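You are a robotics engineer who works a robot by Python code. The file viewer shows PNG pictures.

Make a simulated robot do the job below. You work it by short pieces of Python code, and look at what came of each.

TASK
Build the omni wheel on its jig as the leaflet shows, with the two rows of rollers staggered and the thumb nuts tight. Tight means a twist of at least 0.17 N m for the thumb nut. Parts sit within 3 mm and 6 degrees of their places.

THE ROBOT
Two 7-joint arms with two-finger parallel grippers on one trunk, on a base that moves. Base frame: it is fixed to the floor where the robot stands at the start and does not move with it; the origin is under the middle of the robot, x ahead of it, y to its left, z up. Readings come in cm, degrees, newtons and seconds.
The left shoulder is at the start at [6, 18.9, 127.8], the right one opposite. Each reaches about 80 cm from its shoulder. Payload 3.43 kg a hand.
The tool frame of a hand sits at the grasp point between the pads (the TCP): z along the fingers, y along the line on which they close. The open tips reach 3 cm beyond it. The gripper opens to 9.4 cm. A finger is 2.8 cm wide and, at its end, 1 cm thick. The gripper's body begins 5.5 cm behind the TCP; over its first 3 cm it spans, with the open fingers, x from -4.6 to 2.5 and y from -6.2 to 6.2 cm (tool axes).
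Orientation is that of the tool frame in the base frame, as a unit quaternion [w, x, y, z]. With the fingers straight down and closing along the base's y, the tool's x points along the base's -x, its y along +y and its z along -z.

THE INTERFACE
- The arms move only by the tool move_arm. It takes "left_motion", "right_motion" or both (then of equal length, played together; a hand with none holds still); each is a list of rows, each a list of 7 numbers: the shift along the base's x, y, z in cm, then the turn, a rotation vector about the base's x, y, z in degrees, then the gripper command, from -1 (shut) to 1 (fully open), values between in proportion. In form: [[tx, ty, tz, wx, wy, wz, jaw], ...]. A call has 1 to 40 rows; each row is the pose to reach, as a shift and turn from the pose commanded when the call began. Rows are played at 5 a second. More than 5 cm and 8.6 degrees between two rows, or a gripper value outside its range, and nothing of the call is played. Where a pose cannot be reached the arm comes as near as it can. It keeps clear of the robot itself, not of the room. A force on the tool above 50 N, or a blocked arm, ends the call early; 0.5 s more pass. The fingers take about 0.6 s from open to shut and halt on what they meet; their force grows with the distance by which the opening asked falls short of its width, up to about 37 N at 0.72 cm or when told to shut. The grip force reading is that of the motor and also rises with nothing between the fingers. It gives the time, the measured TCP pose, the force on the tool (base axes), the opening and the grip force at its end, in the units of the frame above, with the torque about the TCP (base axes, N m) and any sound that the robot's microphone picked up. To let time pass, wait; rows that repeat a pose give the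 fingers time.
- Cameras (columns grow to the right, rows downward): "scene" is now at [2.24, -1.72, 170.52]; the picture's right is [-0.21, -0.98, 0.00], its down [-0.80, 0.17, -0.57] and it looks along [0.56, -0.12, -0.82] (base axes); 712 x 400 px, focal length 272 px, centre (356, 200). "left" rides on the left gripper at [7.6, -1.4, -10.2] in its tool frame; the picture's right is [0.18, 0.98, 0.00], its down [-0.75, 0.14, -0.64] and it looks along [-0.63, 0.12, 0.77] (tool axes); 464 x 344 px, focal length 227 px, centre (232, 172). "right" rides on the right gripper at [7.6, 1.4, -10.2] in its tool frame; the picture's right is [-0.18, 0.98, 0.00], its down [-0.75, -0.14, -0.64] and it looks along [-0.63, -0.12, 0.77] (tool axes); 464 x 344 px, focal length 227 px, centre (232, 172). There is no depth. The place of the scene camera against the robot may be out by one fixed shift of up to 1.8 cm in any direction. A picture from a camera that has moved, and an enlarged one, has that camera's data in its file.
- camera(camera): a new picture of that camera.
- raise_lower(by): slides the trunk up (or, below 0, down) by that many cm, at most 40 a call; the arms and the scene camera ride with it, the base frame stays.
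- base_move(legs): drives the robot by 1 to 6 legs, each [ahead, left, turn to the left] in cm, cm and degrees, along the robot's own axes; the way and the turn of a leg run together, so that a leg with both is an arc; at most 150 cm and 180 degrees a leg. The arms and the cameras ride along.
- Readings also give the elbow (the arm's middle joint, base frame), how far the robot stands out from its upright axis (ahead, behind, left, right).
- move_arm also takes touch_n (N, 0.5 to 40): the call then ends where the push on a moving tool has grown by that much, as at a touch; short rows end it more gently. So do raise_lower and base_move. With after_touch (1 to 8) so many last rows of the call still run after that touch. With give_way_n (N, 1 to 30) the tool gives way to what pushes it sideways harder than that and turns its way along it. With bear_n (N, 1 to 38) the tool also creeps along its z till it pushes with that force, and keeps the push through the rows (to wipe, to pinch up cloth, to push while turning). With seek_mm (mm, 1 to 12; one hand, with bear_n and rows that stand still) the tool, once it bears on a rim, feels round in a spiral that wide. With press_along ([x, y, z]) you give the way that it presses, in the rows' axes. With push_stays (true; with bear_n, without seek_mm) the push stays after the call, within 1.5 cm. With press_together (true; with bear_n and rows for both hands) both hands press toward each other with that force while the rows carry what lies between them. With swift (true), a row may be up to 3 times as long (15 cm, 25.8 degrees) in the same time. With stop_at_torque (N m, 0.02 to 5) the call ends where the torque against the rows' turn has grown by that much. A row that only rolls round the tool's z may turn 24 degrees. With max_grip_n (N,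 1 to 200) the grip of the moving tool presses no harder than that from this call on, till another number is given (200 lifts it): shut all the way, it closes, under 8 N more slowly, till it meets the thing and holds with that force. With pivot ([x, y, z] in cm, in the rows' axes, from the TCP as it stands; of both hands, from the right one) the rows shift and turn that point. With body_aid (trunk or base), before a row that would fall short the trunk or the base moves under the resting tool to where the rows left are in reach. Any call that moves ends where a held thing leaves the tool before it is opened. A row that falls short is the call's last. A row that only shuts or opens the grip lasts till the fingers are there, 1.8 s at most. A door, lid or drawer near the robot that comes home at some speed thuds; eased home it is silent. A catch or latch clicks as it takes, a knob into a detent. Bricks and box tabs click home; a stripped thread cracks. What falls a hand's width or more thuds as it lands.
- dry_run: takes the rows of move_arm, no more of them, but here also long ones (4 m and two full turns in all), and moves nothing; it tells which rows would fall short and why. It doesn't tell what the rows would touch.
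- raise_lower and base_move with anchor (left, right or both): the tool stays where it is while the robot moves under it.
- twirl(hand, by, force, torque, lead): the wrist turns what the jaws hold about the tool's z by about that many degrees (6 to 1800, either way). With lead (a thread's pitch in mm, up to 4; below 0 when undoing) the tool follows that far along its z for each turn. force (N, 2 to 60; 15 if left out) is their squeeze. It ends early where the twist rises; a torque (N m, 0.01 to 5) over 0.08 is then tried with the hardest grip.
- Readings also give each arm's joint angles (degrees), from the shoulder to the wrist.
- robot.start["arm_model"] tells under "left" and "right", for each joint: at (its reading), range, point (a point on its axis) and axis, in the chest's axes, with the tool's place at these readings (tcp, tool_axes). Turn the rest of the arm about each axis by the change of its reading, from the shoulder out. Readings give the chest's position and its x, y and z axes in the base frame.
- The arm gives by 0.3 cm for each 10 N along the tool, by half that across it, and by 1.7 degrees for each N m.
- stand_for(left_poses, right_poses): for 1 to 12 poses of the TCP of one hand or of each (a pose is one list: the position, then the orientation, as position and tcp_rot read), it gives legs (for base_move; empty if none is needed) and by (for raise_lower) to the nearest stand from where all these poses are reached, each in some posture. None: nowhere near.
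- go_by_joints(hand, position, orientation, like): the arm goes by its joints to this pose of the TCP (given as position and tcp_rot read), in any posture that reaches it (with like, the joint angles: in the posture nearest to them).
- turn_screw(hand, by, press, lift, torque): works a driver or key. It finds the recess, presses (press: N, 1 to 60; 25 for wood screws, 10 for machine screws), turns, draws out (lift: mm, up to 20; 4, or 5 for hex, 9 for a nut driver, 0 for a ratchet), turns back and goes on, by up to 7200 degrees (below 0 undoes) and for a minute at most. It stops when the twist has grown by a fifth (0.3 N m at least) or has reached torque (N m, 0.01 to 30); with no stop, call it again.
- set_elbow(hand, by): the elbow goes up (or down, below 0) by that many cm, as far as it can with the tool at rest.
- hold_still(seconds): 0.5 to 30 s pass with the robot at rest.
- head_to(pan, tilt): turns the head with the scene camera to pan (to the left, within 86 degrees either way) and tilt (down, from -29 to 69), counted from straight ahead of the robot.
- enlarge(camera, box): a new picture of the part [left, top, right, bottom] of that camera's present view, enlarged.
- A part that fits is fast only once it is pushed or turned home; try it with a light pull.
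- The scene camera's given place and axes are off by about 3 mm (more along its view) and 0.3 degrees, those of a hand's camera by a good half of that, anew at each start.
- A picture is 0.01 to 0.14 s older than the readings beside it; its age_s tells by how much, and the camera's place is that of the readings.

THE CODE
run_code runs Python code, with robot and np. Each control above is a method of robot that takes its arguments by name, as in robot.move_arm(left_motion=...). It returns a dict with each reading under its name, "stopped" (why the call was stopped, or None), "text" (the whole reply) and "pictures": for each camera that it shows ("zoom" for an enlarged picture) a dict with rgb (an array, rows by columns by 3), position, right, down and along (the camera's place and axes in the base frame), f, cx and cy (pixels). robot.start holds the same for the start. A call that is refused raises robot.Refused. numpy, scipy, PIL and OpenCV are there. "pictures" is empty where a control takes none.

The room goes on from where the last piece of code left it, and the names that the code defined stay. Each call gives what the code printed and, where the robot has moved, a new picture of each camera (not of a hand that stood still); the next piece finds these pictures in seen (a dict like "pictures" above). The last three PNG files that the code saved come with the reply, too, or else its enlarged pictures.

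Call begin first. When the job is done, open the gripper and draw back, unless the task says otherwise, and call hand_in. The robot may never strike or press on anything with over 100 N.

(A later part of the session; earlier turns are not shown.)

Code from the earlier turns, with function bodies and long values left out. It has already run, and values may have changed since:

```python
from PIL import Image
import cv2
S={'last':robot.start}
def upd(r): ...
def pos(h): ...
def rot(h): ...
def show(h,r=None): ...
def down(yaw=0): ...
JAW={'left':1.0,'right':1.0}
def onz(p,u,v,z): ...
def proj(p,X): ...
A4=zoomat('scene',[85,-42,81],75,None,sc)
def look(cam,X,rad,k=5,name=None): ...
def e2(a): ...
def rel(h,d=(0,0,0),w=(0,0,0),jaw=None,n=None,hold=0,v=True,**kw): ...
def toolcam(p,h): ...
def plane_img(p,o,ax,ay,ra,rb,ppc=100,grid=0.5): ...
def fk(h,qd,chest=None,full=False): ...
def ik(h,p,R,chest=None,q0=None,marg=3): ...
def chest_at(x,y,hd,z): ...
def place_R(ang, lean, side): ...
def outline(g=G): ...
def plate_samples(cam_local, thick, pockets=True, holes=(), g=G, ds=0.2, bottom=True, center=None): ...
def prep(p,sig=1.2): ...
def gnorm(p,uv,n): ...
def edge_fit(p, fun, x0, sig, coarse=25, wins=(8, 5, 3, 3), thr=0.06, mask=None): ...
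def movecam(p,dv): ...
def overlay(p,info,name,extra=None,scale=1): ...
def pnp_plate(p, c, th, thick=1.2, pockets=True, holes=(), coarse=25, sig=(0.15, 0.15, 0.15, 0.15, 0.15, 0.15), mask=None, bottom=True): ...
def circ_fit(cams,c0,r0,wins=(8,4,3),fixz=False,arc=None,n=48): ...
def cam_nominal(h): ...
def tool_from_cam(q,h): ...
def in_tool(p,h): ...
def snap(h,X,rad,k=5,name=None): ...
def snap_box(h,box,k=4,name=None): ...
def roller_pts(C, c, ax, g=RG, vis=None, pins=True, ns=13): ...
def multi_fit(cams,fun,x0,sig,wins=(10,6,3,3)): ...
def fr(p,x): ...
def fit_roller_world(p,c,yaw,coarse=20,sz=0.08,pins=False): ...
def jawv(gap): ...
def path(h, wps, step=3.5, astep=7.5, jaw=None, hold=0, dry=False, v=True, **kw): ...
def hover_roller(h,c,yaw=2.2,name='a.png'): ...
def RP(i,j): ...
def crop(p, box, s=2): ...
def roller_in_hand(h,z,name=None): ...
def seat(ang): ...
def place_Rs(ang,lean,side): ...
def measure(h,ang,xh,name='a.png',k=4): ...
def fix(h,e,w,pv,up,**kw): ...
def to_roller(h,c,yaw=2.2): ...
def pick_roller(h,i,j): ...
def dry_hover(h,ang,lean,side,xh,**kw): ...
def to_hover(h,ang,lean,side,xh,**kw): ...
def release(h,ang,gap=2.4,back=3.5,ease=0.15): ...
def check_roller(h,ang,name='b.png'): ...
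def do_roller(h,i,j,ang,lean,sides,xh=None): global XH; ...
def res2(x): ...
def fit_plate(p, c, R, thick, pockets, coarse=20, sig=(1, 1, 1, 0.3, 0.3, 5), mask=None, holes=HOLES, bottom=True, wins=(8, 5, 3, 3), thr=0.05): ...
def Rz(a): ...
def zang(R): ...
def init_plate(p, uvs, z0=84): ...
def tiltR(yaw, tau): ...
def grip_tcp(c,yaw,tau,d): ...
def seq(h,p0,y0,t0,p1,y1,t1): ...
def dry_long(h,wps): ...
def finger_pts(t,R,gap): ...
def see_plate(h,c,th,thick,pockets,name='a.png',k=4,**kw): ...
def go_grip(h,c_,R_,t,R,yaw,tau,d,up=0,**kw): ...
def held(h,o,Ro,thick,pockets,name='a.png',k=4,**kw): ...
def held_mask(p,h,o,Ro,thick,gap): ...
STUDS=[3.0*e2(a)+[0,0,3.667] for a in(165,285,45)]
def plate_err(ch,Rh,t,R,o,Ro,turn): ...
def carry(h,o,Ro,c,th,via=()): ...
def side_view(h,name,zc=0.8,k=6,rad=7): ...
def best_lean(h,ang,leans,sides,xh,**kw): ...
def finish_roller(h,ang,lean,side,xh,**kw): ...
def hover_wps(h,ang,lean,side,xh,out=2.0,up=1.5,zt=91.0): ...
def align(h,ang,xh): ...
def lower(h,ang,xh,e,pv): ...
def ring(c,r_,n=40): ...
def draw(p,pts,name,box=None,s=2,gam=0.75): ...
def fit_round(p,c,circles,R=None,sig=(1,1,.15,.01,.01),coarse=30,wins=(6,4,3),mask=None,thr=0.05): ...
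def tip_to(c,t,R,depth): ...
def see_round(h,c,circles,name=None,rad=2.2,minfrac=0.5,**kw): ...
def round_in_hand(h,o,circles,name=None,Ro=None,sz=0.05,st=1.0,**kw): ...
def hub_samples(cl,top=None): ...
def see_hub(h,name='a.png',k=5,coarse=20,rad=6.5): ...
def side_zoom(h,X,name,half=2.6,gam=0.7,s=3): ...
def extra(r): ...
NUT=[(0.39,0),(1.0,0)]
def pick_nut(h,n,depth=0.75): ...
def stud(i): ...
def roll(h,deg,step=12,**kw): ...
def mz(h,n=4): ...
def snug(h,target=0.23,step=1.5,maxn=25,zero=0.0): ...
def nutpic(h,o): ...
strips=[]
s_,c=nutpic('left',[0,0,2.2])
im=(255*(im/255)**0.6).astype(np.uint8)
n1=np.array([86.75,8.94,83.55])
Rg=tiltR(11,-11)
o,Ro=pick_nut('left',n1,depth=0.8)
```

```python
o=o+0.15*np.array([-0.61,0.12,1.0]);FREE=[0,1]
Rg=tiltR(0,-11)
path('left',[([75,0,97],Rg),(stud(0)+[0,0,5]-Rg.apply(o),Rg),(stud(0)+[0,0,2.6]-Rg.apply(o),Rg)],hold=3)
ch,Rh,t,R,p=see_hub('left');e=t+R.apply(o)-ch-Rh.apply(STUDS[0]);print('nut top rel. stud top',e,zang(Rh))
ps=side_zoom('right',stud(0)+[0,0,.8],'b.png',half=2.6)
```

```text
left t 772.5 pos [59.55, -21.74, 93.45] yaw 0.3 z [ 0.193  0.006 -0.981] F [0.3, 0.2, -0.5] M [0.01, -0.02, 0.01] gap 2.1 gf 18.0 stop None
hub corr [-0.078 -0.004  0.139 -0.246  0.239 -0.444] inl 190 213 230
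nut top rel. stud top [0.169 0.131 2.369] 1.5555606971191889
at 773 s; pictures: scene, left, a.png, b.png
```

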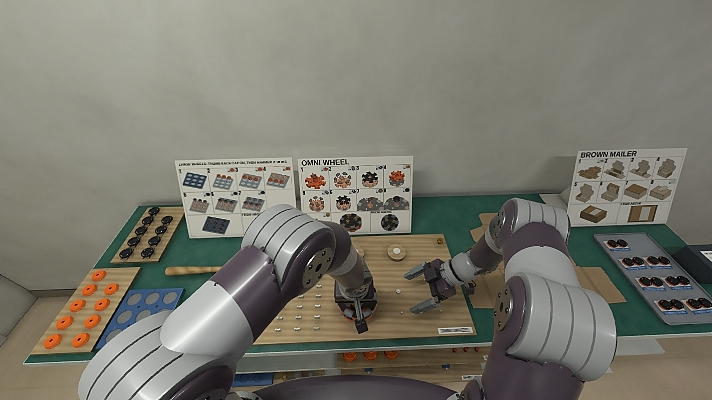

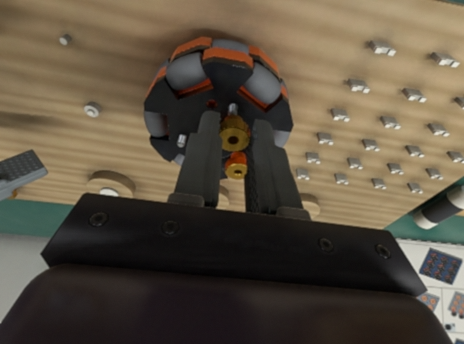

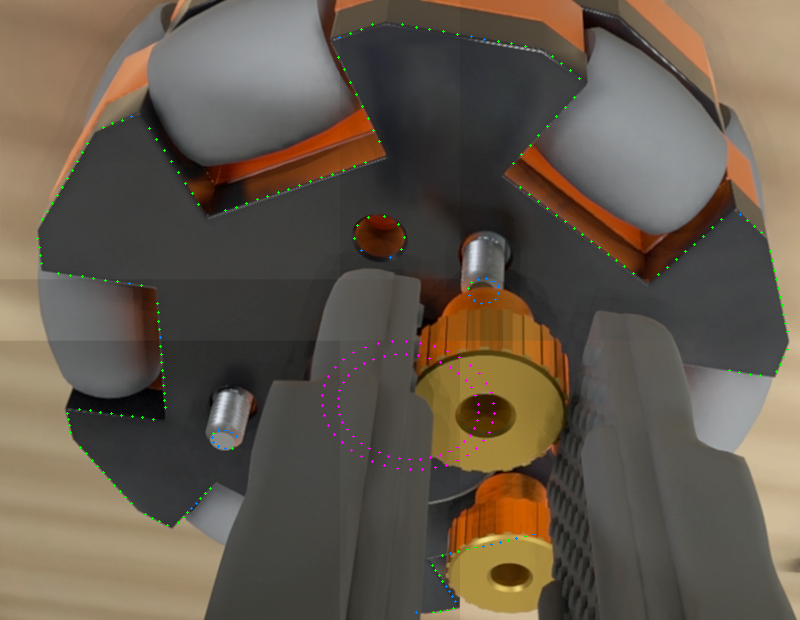

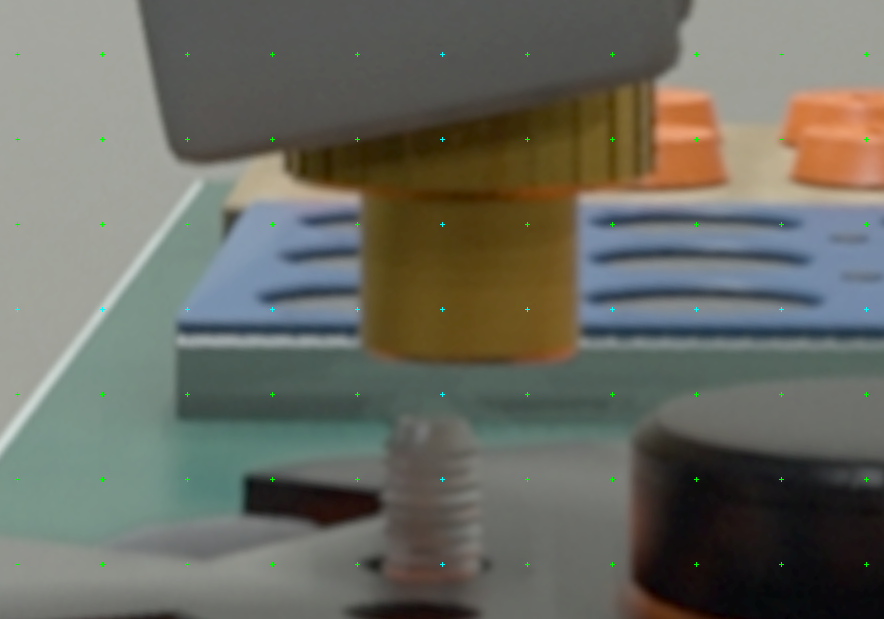

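```python
rel('left',[-0.19,-0.13,-0.18],n=2,hold=3)
ch,Rh,t,R,p=see_hub('left',None);e=t+R.apply(o)-ch-Rh.apply(STUDS[0]);print('nut top rel. stud top',e,zang(Rh))
ps=side_zoom('right',stud(0)+[0,0,.8],'b.png',half=2.6)
```

```text
left t 773.6 pos [59.59, -21.87, 93.46] yaw 0.3 z [ 0.193  0.006 -0.981] F [0.1, -0.3, -0.5] M [0.01, 0.01, 0.0] gap 2.1 gf 17.3 stop None
hub corr [-0.118 -0.037  0.042 -0.248  0.215 -0.516] inl 192 215 222
nut top rel. stud top [0.087 0.015 2.292] 1.4831776775594248
at 774 s; pictures: scene, b.png
```

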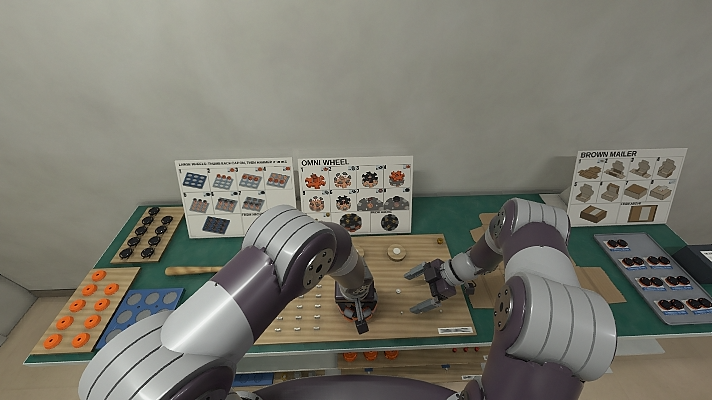

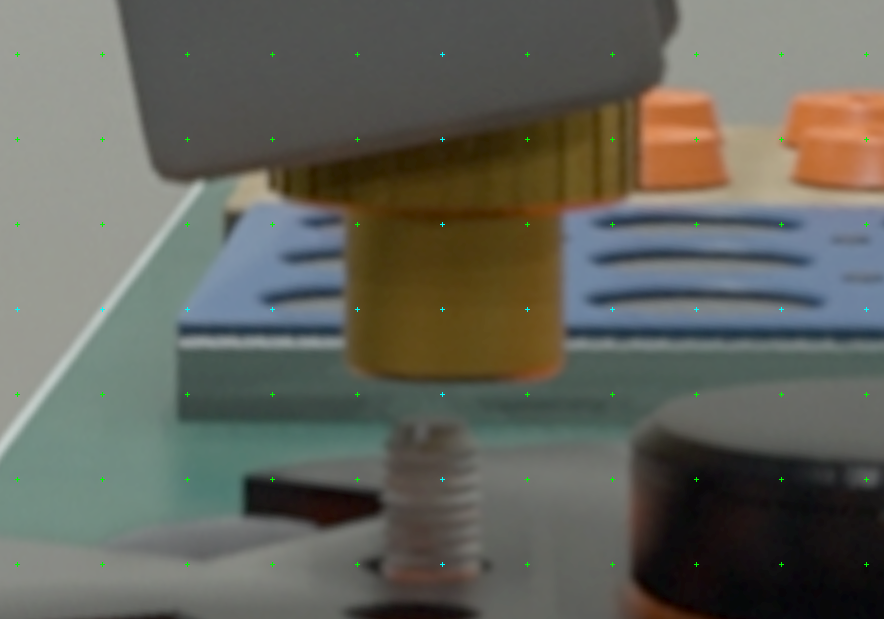

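```python
rel('left',[-0.11,-0.01,-0.15],n=2,hold=3)
ch,Rh,t,R,p=see_hub('left',None);e=t+R.apply(o)-ch-Rh.apply(STUDS[0]);print('nut top rel. stud top',e)
r=rel('left',[-(e[0]+0.035)*0.6,-e[1]*0.6,-0.85],n=10,hold=1,touch_n=4);extra(r)
ch,Rh,t,R,p=see_hub('left',None);e=t+R.apply(o)-ch-Rh.apply(STUDS[0]);print('nut top rel. stud top',e)
ps=side_zoom('right',stud(0)+[0,0,.6],'b.png',half=2.6)
```

```text
left t 774.7 pos [59.35, -21.92, 93.17] yaw 0.3 z [ 0.193  0.006 -0.981] F [0.6, 0.5, -1.0] M [0.02, 0.03, -0.03] gap 2.1 gf 17.8 stop None
hub corr [-0.116  0.058  0.039 -0.152  0.246 -0.476] inl 185 207 218
nut top rel. stud top [-0.095 -0.045  2.136]
left t 777.3 pos [59.28, -21.88, 92.67] yaw 0.2 z [ 0.193 -0.002 -0.981] F [0.3, -0.3, -0.7] M [-0.02, 0.0, -0.04] gap 2.09 gf 17.4 stop stopped in row 11 (left hand): the force on the tool changed by as much as was asked; the commanded pose now lies on the row's line, as far along as the tool got
["stopped in row 11 (left hand): the force on the tool changed by as much as was asked; the commanded pose now lies on the row's line, as far along as the tool got"]
hub corr [-0.054  0.007  0.091 -0.303  0.174  0.112] inl 174 197 205
nut top rel. stud top [-0.052 -0.039  1.491]
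at 777 s; pictures: scene, left, b.png
```

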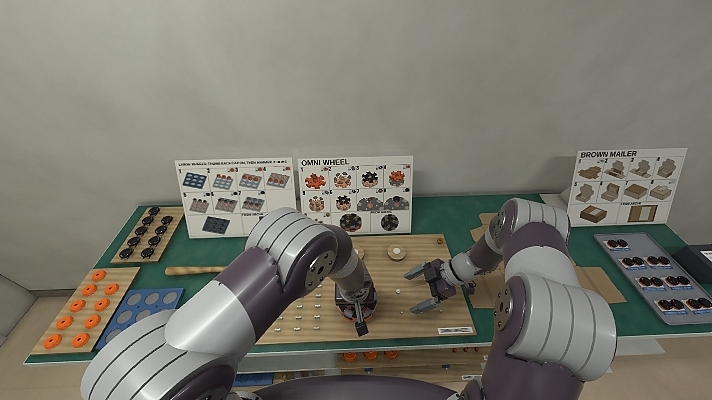

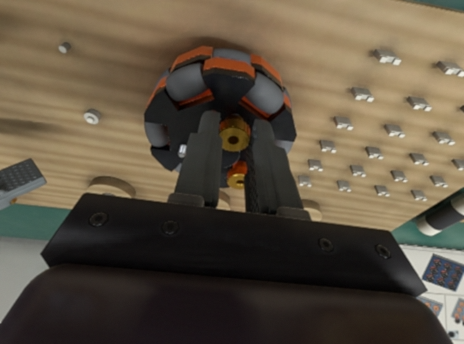

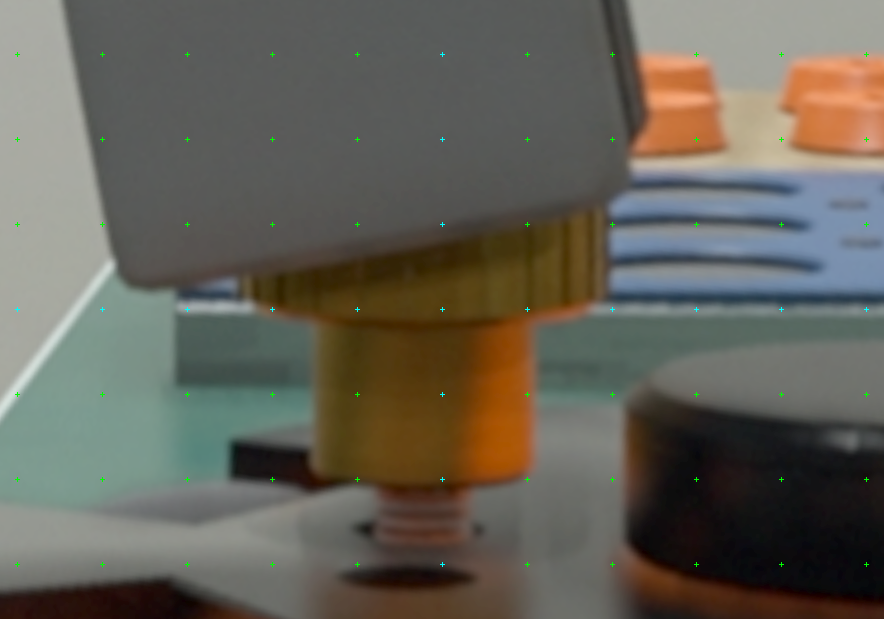

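```python
NUT=[(0.394,0),(1.011,0)]
def centre_on_nut(h,c,depth=0.62,tol=0.09):
    for k in range(3):
        c_,t,R,p=see_round(h,c,NUT,None,rad=1.9,sig=(1,1,.2,.01,.01),minfrac=0.5)
        d=c_-(t+R.apply([0,0,3-depth]))
        if np.linalg.norm(d[:2])<tol and abs(d[2])<0.12: break
        w=np.degrees(np.cross(R.apply([0,0,1]),[0,0,-1]))
        rel(h,d*(0.8 if np.linalg.norm(d)<0.4 else 1),w if np.linalg.norm(w)>0.5 else w*0,n=2,hold=3,v=False,pivot=[0,0,-2.4])
    return c_
def screw_down(h,c,y0,span=300,maxn=7):
    for k in range(maxn):
        c=centre_on_nut(h,c)
        rel(h,jaw=-1,hold=5,max_grip_n=30,v=False)
        assert 1.9<S['last'][h+'_finger_gap']<2.2
        r=roll(h,span,bear_n=3,stop_at_torque=0.15)
        if r['stopped']: return c,True
        rel(h,[0,0,0.08],jaw=jawv(3.2),hold=3,v=False)
        n=int(np.ceil(span/22));rows=[[0,0,0,0,0,span*i/n,JAW[h]] for i in list(range(1,n+1))+[n,n]];upd(robot.move_arm(**{h+'_motion':rows}))
        c=c-[0,0,0.085]
    return c,False
rel('left',jaw=jawv(3.2),hold=4)
rel('left',[0,0,2.5],n=3,v=False)
cA=stud(0)+[0,0,1.45]
path('left',seq('left',pos('left'),0,-11,cA+[0,0,4.6],130,0)+[(cA+[0,0,3.5],down(130))],hold=3)
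cA=centre_on_nut('left',cA,depth=-0.4,tol=0.12)
cA,done=screw_down('left',cA,130);print(done)
ps=side_zoom('right',stud(0)+[0,0,.4],'b.png',half=2.6)
```

```text
left t 778.7 pos [59.29, -21.87, 92.7] yaw 0.2 z [ 0.193  0.    -0.981] F [0.3, 0.2, -0.3] M [-0.02, 0.01, 0.03] gap 3.16 gf 0.0 stop None
left t 784.3 pos [60.11, -21.78, 93.57] yaw 129.9 z [-0.005  0.003 -1.   ] F [-1.3, 0.7, 0.3] M [-0.01, 0.01, 0.02] gap 3.16 gf 0.0 stop None
round [ 60.022 -21.832  90.209] inl 62 62 in tool [0.023 0.047 3.362]
round [ 60.021 -21.83   90.205] inl 62 62 in tool [0.02  0.047 3.366]
round [ 60.017 -21.822  90.288] inl 62 62 in tool [-0.012  0.009  2.405]
left t 793.0 pos [60.02, -21.94, 92.43] yaw -170.0 z [-0.002 -0.    -1.   ] F [0.2, -0.5, 3.3] M [-0.03, -0.04, 0.01] gap 2.07 gf 29.2 stop None
[]
round [ 60.156 -21.838  89.99 ] inl 62 62 in tool [-0.028  0.008  2.365]
left t 804.7 pos [60.06, -21.9, 92.46] yaw -170.1 z [-0.002 -0.    -1.   ] F [0.0, -1.4, 2.4] M [0.0, -0.04, 0.02] gap 2.09 gf 28.7 stop None
[]
round [ 60.119 -21.712  89.962] inl 62 62 in tool [-0.033 -0.06   2.376]
left t 816.5 pos [60.05, -22.0, 92.44] yaw -170.5 z [-0.002 -0.    -1.   ] F [0.8, -0.3, 2.5] M [-0.01, -0.06, 0.03] gap 2.03 gf 28.7 stop None
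[]
round [ 60.012 -21.852  89.959] inl 62 62 in tool [0.023 0.01  2.35 ]
left t 828.3 pos [60.01, -21.92, 92.31] yaw -170.0 z [-0.004  0.002 -1.   ] F [-0.1, -0.8, 3.4] M [-0.07, 0.0, 0.01] gap 2.04 gf 28.9 stop None
[]
round [ 60.103 -21.822  89.975] inl 62 62 in tool [-0.037 -0.004  2.368]
left t 841.9 pos [59.97, -22.0, 92.01] yaw -147.2 z [-0.005  0.003 -1.   ] F [-0.1, -0.8, -0.7] M [0.0, 0.02, -0.01] gap 2.04 gf 27.5 stop stopped in row 24 (left hand): the torque grew by the amount asked; the commanded pose is now the measured one
['stopped in row 24 (left hand): the torque grew by the amount asked; the commanded pose is now the measured one']
True
at 842 s; pictures: scene, left, b.png
```

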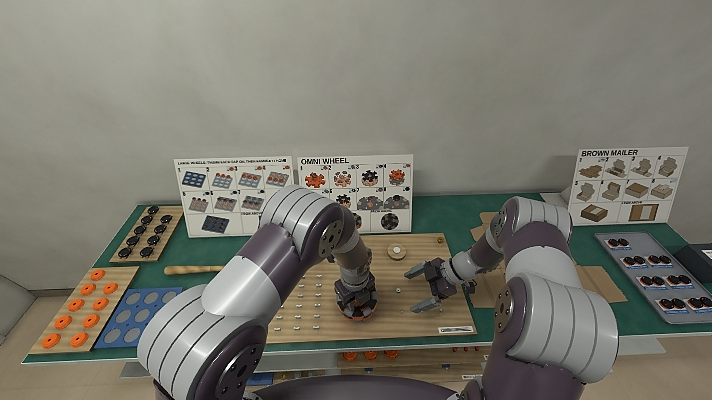

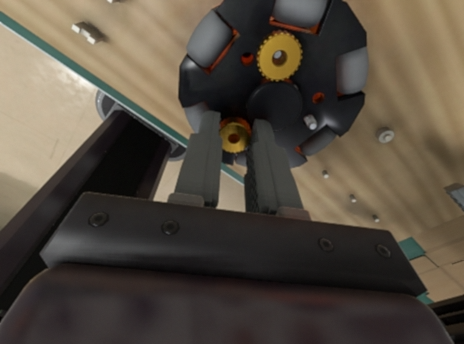

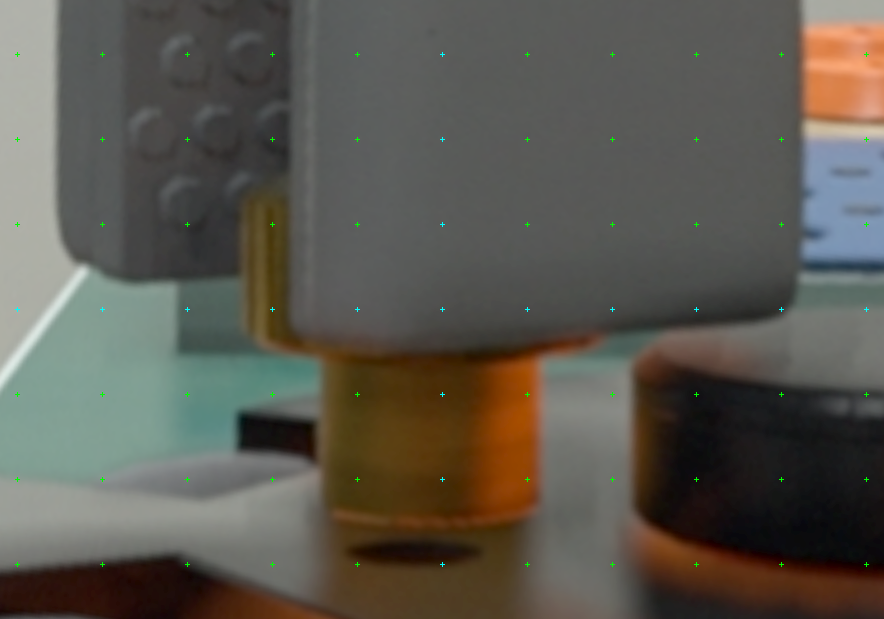

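```python
def tighten(h,target=0.24,maxn=24):
    log=[];z0=mz(h,4)
    for i in range(maxn):
        rows=[[0,0,0,0,0,-5*k/3,float(JAW[h])] for k in(1,2,3)]
        r=upd(robot.move_arm(**{h+'_motion':rows}));log.append(r[h+'_moment'][2])
        if r['stopped'] or any(w_ in r['text'] for w_ in('crack','sound','heard')): print(r['text']);break
        if len(log)>=3 and np.mean(log[-3:])>=target or log[-1]>0.33: break
    print('at rest',round(z0,3),'twist while turning',log);show(h);return log
def turn_open(h,deg):
    n=int(np.ceil(abs(deg)/22));upd(robot.move_arm(**{h+'_motion':[[0,0,0,0,0,deg*i/n,JAW[h]] for i in list(range(1,n+1))+[n,n]]}))
rel('left',[0,0,0.2],jaw=jawv(3.2),hold=3)
turn_open('left',200)
cA=centre_on_nut('left',cA-[0,0,0.1])
rel('left',jaw=-1,hold=5,max_grip_n=35)
s0,c=nutpic('left',[0,0,2.35])
log=tighten('left')
s1,_=nutpic('left',c)
im=np.vstack([s0,s1]);im=np.hstack([im[:,-140:],im[:,:140],im[:,260:460]]);im=(255*(im/255)**0.6).astype(np.uint8)
Image.fromarray(cv2.resize(im,None,fx=2.5,fy=2.5,interpolation=cv2.INTER_CUBIC)).save('a.png')
```

```text
left t 842.8 pos [59.96, -22.05, 92.23] yaw -146.5 z [-0.007  0.004 -1.   ] F [0.0, -1.2, -0.3] M [0.05, 0.03, -0.02] gap 3.16 gf 0.0 stop None
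round [ 60.108 -21.995  89.955] inl 49 62 in tool [-0.048 -0.031  2.297]
left t 846.9 pos [60.01, -21.99, 92.3] yaw 53.2 z [ 0.002  0.005 -1.   ] F [-1.0, 0.7, -0.5] M [0.0, 0.0, 0.01] gap 2.01 gf 37.0 stop None
at rest 0.003 twist while turning [0.15, 0.13, 0.19, 0.16, 0.12, 0.17, 0.18, 0.21, 0.16, 0.17, 0.16, 0.13, 0.13, 0.23, 0.2, 0.15, 0.18, 0.15, 0.12, 0.22, 0.16, 0.28, 0.28]
left t 868.7 pos [60.09, -21.97, 92.31] yaw -61.0 z [ 0.    -0.007 -1.   ] F [1.2, -0.2, 0.1] M [-0.02, 0.02, 0.28] gap 2.09 gf 37.1 stop None
at 869 s; pictures: scene, left, a.png
```

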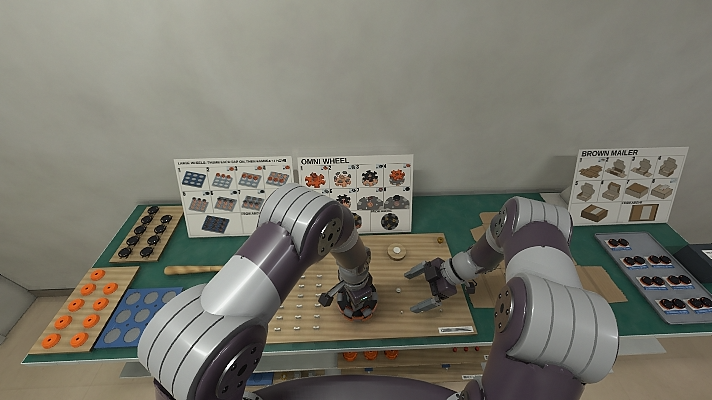

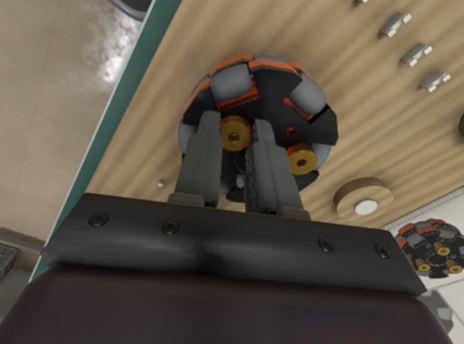

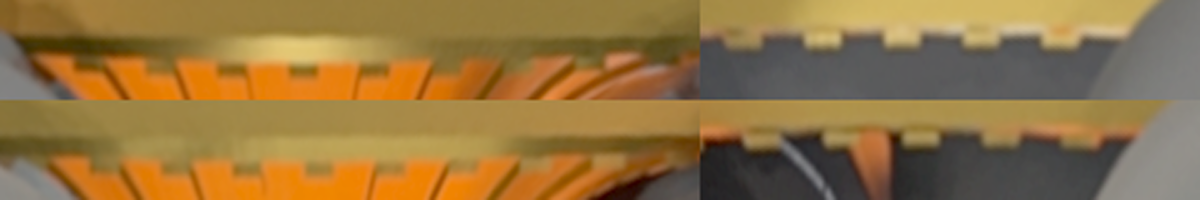

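```python
def rib_phase(s_):
    g=s_[14:22,280:440].astype(float).mean(0);y=(g[:,0]+g[:,1])/2-g[:,2];a=np.arange(280,440)*0.5
    y=y-np.convolve(np.pad(y,15,'reflect'),np.ones(31)/31,'valid');z=(y*np.exp(-2j*np.pi*a/15)).sum();return round(float(-np.angle(z)/2/np.pi*15),1)
def steps_seen(h,c,n,deg=4):
    strips=[nutpic(h,c)[0]];out=[]
    for i in range(n):
        r=upd(robot.move_arm(**{h+'_motion':[[0,0,0,0,0,-deg*k/3,float(JAW[h])] for k in(1,2,3)]}))
        strips.append(nutpic(h,c)[0]);out.append((r[h+'_moment'][2],r[h+'_finger_gap'],rib_phase(strips[-1])))
        if r[h+'_moment'][2]>0.34: break
    print('start phase',rib_phase(strips[0]),'(twist, gap, rib phase):',out)
    im=np.vstack(strips);im=np.hstack([im[:,-140:],im[:,:140],im[:,260:460]]);im=(255*(im/255)**0.6).astype(np.uint8)
    Image.fromarray(cv2.resize(im,None,fx=2.2,fy=1.8,interpolation=cv2.INTER_CUBIC)).save('a.png')
steps_seen('left',c,4);show('left')
```

```text
start phase -4.5 (twist, gap, rib phase): [(0.29, 2.09, -7.2), (0.24, 2.1, -6.2), (0.24, 2.1, 6.7), (0.22, 2.1, 5.1)]
left t 872.2 pos [60.08, -21.97, 92.3] yaw -77.4 z [-0.007  0.001 -1.   ] F [0.6, -0.3, -0.6] M [0.01, -0.03, 0.22] gap 2.1 gf 37.1 stop None
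at 872 s; pictures: scene, left, a.png
```

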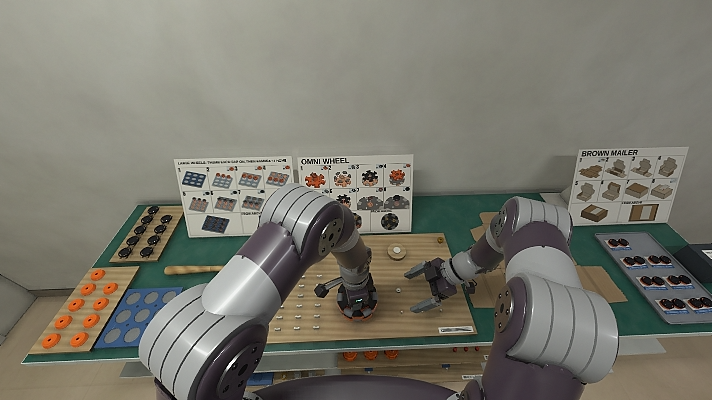

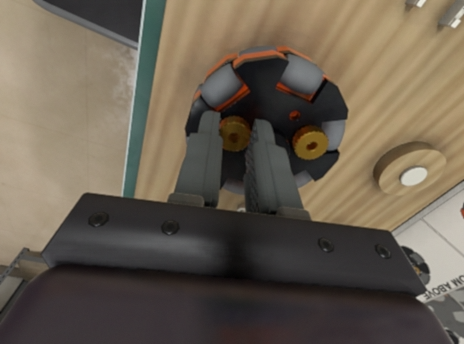

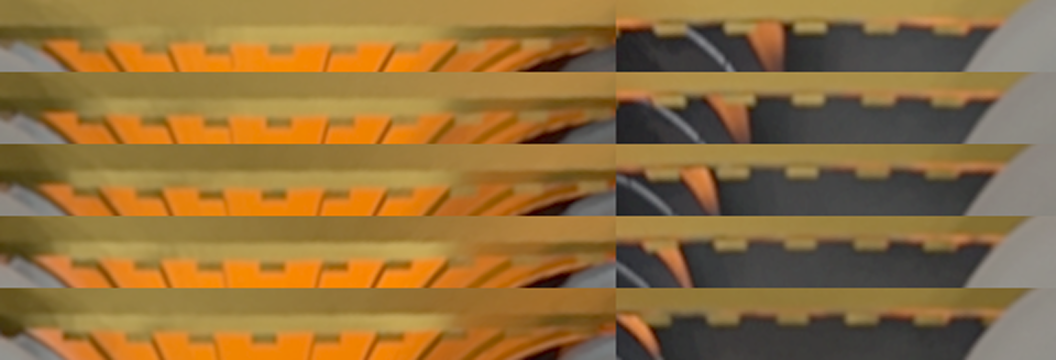

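```python
rel('left',jaw=jawv(3.3),hold=4)
rel('left',[0,0,5],n=3,hold=1,v=False)
yw=-72;R=tiltR(yw,-33);tip=stud(1)+17*e2(yw+180)+[0,0,1.5];tc=tip-R.apply([0,0,3])
path('left',[([59,-8,98],tiltR(yw,-10)),(tc+[0,0,3],R),(tc,R)],jaw=1.0,hold=1)
n3=onz(A4,539,150,83.55);print(n3)
Rg=tiltR(-13,-11)
path('right',[(pos('right')+[0,-4,6],None)]+seq('right',pos('right')+[0,-4,6],92,-42,[72,-50,98],-13,-11)+[(n3+[0,0,3.5]-Rg.apply([0,0,3]),Rg)],jaw=jawv(3.3),hold=3)
p=snap('right',n3,3,6,'a.png')
```

```text
left t 873.5 pos [60.08, -21.96, 92.32] yaw -78.0 z [-0.006  0.002 -1.   ] F [-0.9, -0.6, 0.3] M [0.0, 0.02, 0.0] gap 3.26 gf 0.0 stop None
left t 877.4 pos [57.89, -7.45, 92.84] yaw -71.9 z [ 0.166 -0.52  -0.838] F [1.1, -0.1, 0.0] M [0.0, 0.01, 0.03] gap 9.33 gf 0.1 stop None
[ 86.594 -52.949  83.55 ]
right t 883.1 pos [85.99, -52.9, 89.95] yaw -13.0 z [ 0.188 -0.041 -0.981] F [-0.1, -0.1, 0.5] M [0.02, 0.01, 0.02] gap 3.38 gf 0.0 stop None
at 883 s; pictures: scene, right, left, a.png
```

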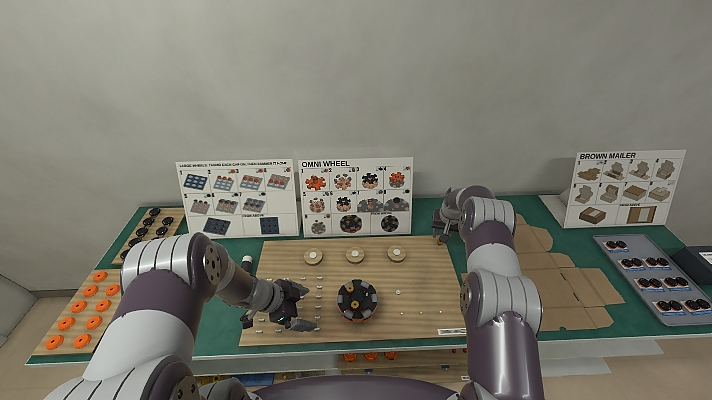

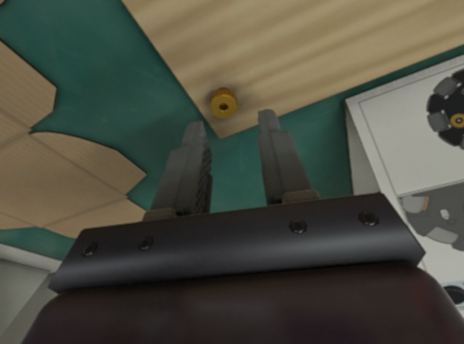

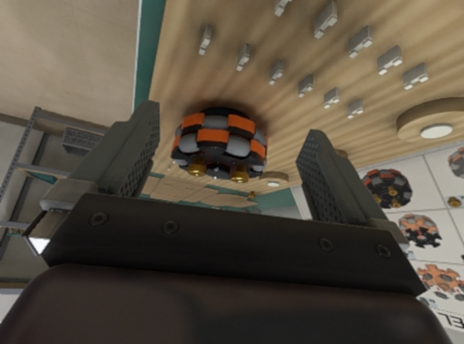

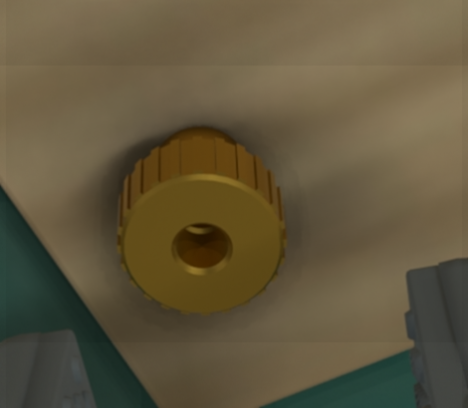

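```python
show('right'); show('left')
print(STUDS, FREE, NUT)
```

```text
right t 883.1 pos [85.99, -52.9, 89.95] yaw -13.0 z [ 0.188 -0.041 -0.981] F [-0.1, -0.1, 0.5] M [0.02, 0.01, 0.02] gap 3.38 gf 0.0 stop None
left t 883.1 pos [57.9, -7.45, 92.84] yaw -71.9 z [ 0.166 -0.518 -0.839] F [-0.7, 0.9, -0.6] M [-0.03, -0.01, 0.0] gap 9.33 gf 0.1 stop None
[array([-2.898,  0.776,  3.667]), array([ 0.776, -2.898,  3.667]), array([2.121, 2.121, 3.667])] [0, 1] [(0.394, 0), (1.011, 0)]
at 883 s; pictures: none, as the robot has not moved
```

```python
print(stud(0),stud(1),stud(2))
p=snap('right',np.array([86.5,-53.4,83.55]),4,4,'a.png')
print(proj(p,np.array([86.5,-53.4,83.55])), p['rgb'].shape)
```

```text
[ 60.027 -21.825  88.797] [ 63.827 -25.369  88.797] [ 64.996 -20.306  88.797]
[217.248 211.376] (364, 412, 3)
at 883 s; pictures: a.png
```

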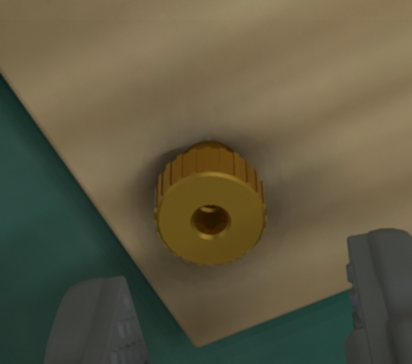

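```python
n3=onz(p,210,219,83.55);print(n3)
path('right',[(n3+[0,0,1.3]-Rg.apply([0,0,3]),Rg)],hold=3)
o,Ro=pick_nut('right',n3,depth=0.75)
show('right')
```

```text
[ 86.596 -53.6    83.55 ]
right t 884.3 pos [86.06, -53.32, 87.67] yaw -13.0 z [ 0.185 -0.045 -0.982] F [-0.1, 0.0, -0.7] M [-0.01, 0.02, 0.02] gap 3.38 gf 0.1 stop None
round [ 86.638 -53.704  83.591] inl 57 62 in tool [ 0.143 -0.118  4.272]
round [ 86.596 -53.659  83.396] inl 59 62 in tool [0.076 0.063 3.124]
right t 886.8 pos [86.24, -53.56, 85.77] yaw -13.0 z [ 0.185 -0.045 -0.982] F [-0.2, 1.2, 0.2] M [0.0, 0.01, -0.01] gap 3.38 gf 0.0 stop None
round [ 86.655 -53.749  83.571] inl 58 62 in tool [-0.026  0.038  2.219]
right t 888.8 pos [86.23, -53.52, 85.71] yaw -13.1 z [ 0.181 -0.047 -0.982] F [0.2, 1.4, -0.4] M [0.0, -0.01, -0.03] gap 2.11 gf 18.0 stop None
right t 890.8 pos [86.38, -53.54, 95.22] yaw -13.1 z [ 0.179 -0.045 -0.983] F [-0.8, -0.6, -0.4] M [0.02, 0.0, 0.01] gap 2.11 gf 18.0 stop None
in hand [-0.005 -0.02   2.209] axis [-0.005  0.009  1.   ] inl 52 62
right t 890.8 pos [86.38, -53.54, 95.22] yaw -13.1 z [ 0.179 -0.045 -0.983] F [-0.8, -0.6, -0.4] M [0.02, 0.0, 0.01] gap 2.11 gf 18.0 stop None
at 891 s; pictures: scene, right, c.png
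```

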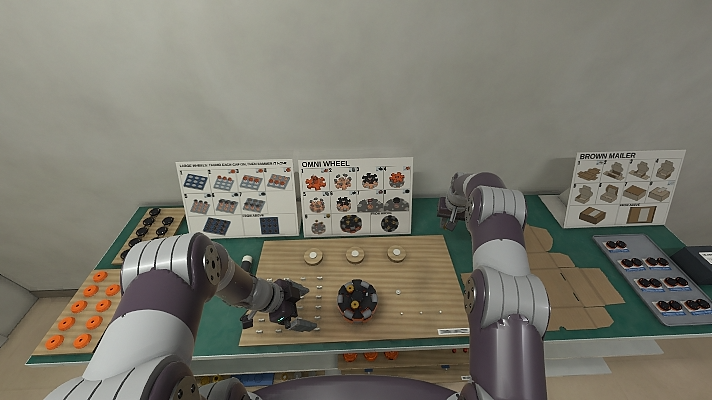

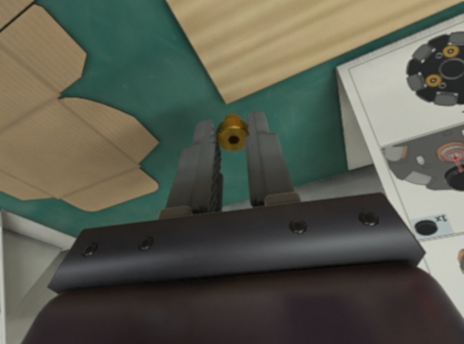

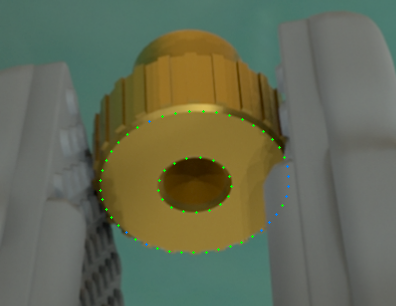

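```python
FREE=[1]
Rn=rot('right')
tg=stud(1)+[0,0,5.0]-Rn.apply(o)
path('right',[(np.array([tg[0],tg[1]-3,95.5]),Rn),(tg,Rn)],hold=3)
ch,Rh,t,R,p=see_hub('right')
e=t+R.apply(o)-ch-Rh.apply(STUDS[1]);print('e',e)
side_zoom('left',stud(1)+[0,0,1.8],'b.png',half=3.6);
```

```text
right t 894.2 pos [63.61, -25.35, 95.83] yaw -12.9 z [ 0.183 -0.047 -0.982] F [-0.2, -0.3, -0.8] M [-0.02, 0.02, 0.01] gap 2.11 gf 17.6 stop None
hub corr [ 0.058 -0.151  0.111 -0.069 -0.043 -1.153] inl 192 209 238
e [0.248 0.024 4.934]
at 894 s; pictures: scene, right, a.png, b.png
```

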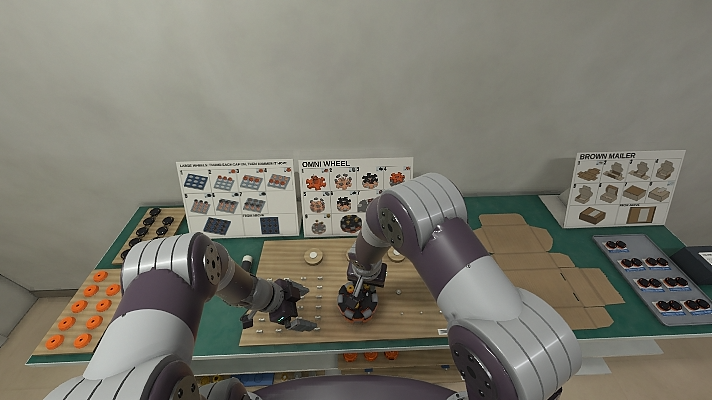

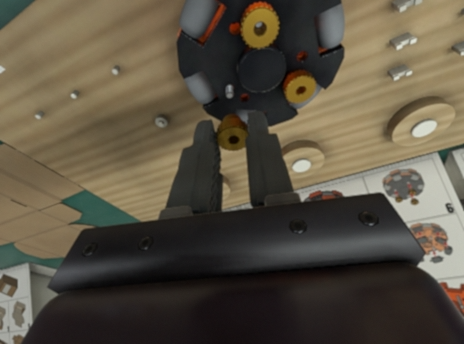

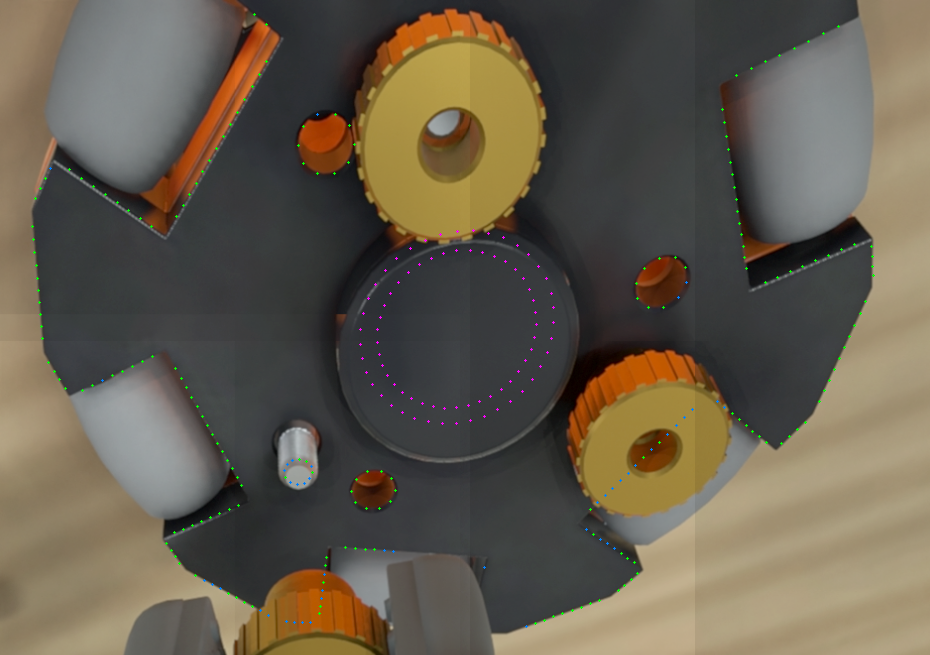

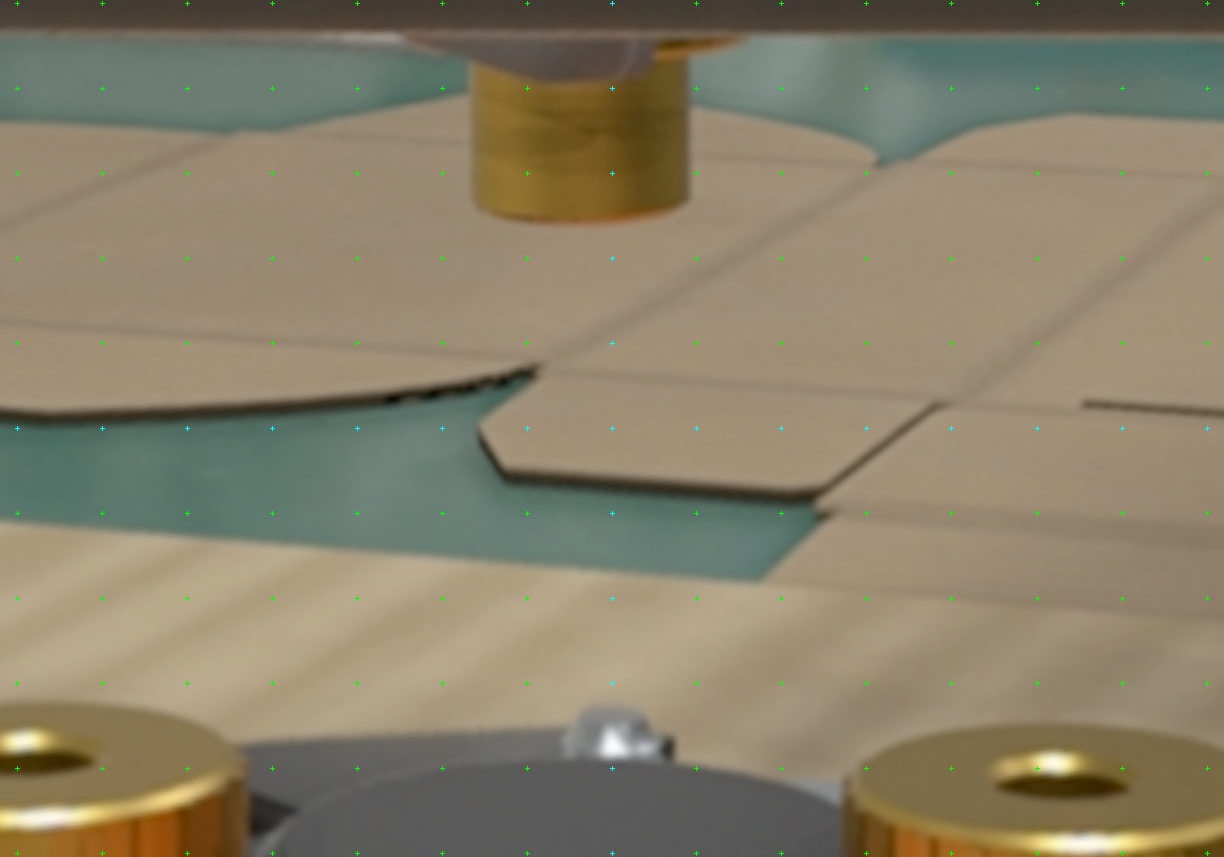

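```python
rel('right',[-e[0],-e[1],2.6-e[2]],n=3,hold=3)
ch,Rh,t,R,p=see_hub('right')
e=t+R.apply(o)-ch-Rh.apply(STUDS[1]);print('e',e)
side_zoom('left',stud(1)+[0,0,.8],'b.png',half=2.6);
```

```text
right t 895.5 pos [63.34, -25.32, 93.77] yaw -12.9 z [ 0.183 -0.047 -0.982] F [0.0, -0.2, -0.6] M [0.04, -0.01, -0.02] gap 2.11 gf 17.7 stop None
hub corr [-0.014 -0.108  0.082 -0.033 -0.062 -1.066] inl 196 218 245
e [-0.119  0.101  2.634]
at 896 s; pictures: scene, right, a.png, b.png
```

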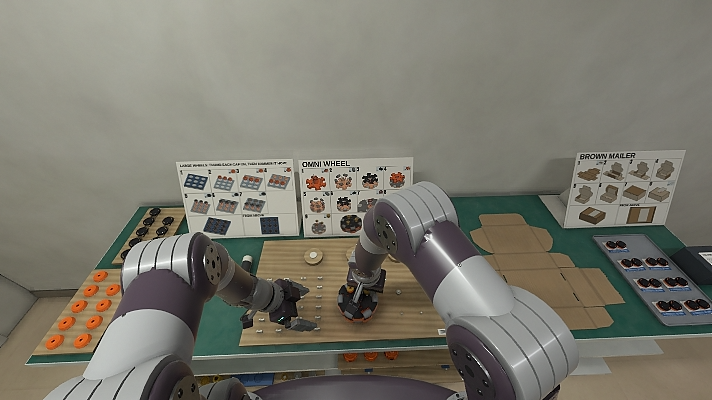

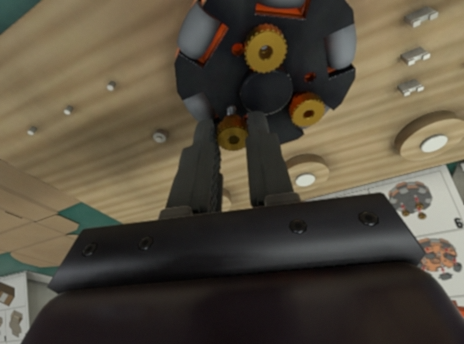

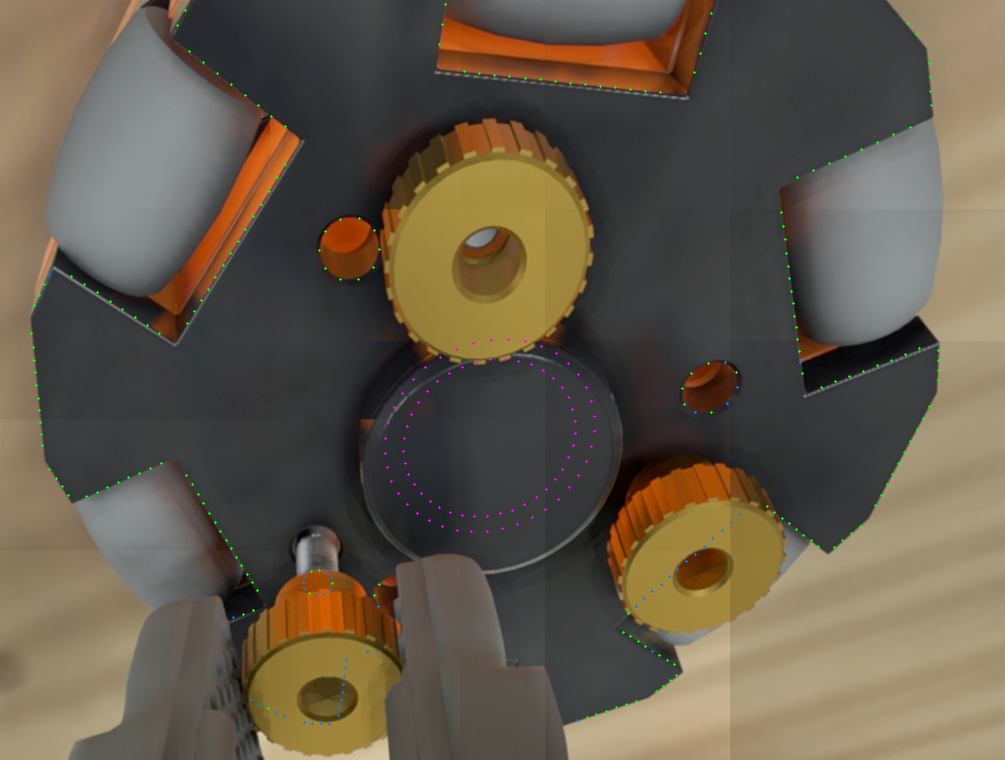

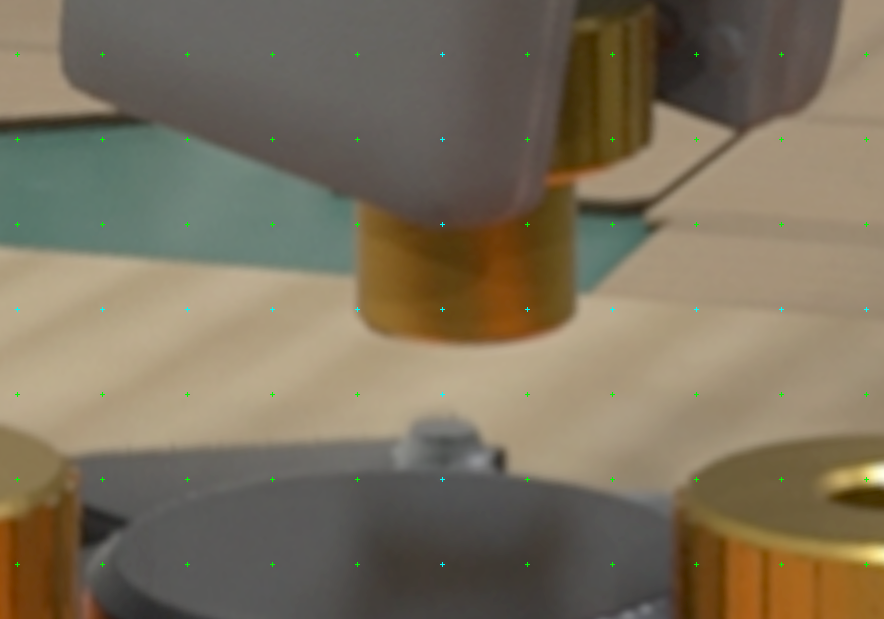

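```python
rel('right',[0.13,-0.05,-0.3],n=2,hold=3)
ch,Rh,t,R,p=see_hub('right')
e=t+R.apply(o)-ch-Rh.apply(STUDS[1]);print('e',e)
side_zoom('left',stud(1)+[0,0,.8],'b.png',half=2.6);
```

```text
right t 896.6 pos [63.31, -25.35, 93.45] yaw -12.9 z [ 0.183 -0.047 -0.982] F [0.0, 0.5, -0.4] M [0.01, -0.03, -0.04] gap 2.11 gf 17.5 stop None
hub corr [-0.082 -0.155 -0.017 -0.074 -0.197 -1.177] inl 185 203 244
e [-0.029  0.038  2.395]
at 897 s; pictures: scene, a.png, b.png
```

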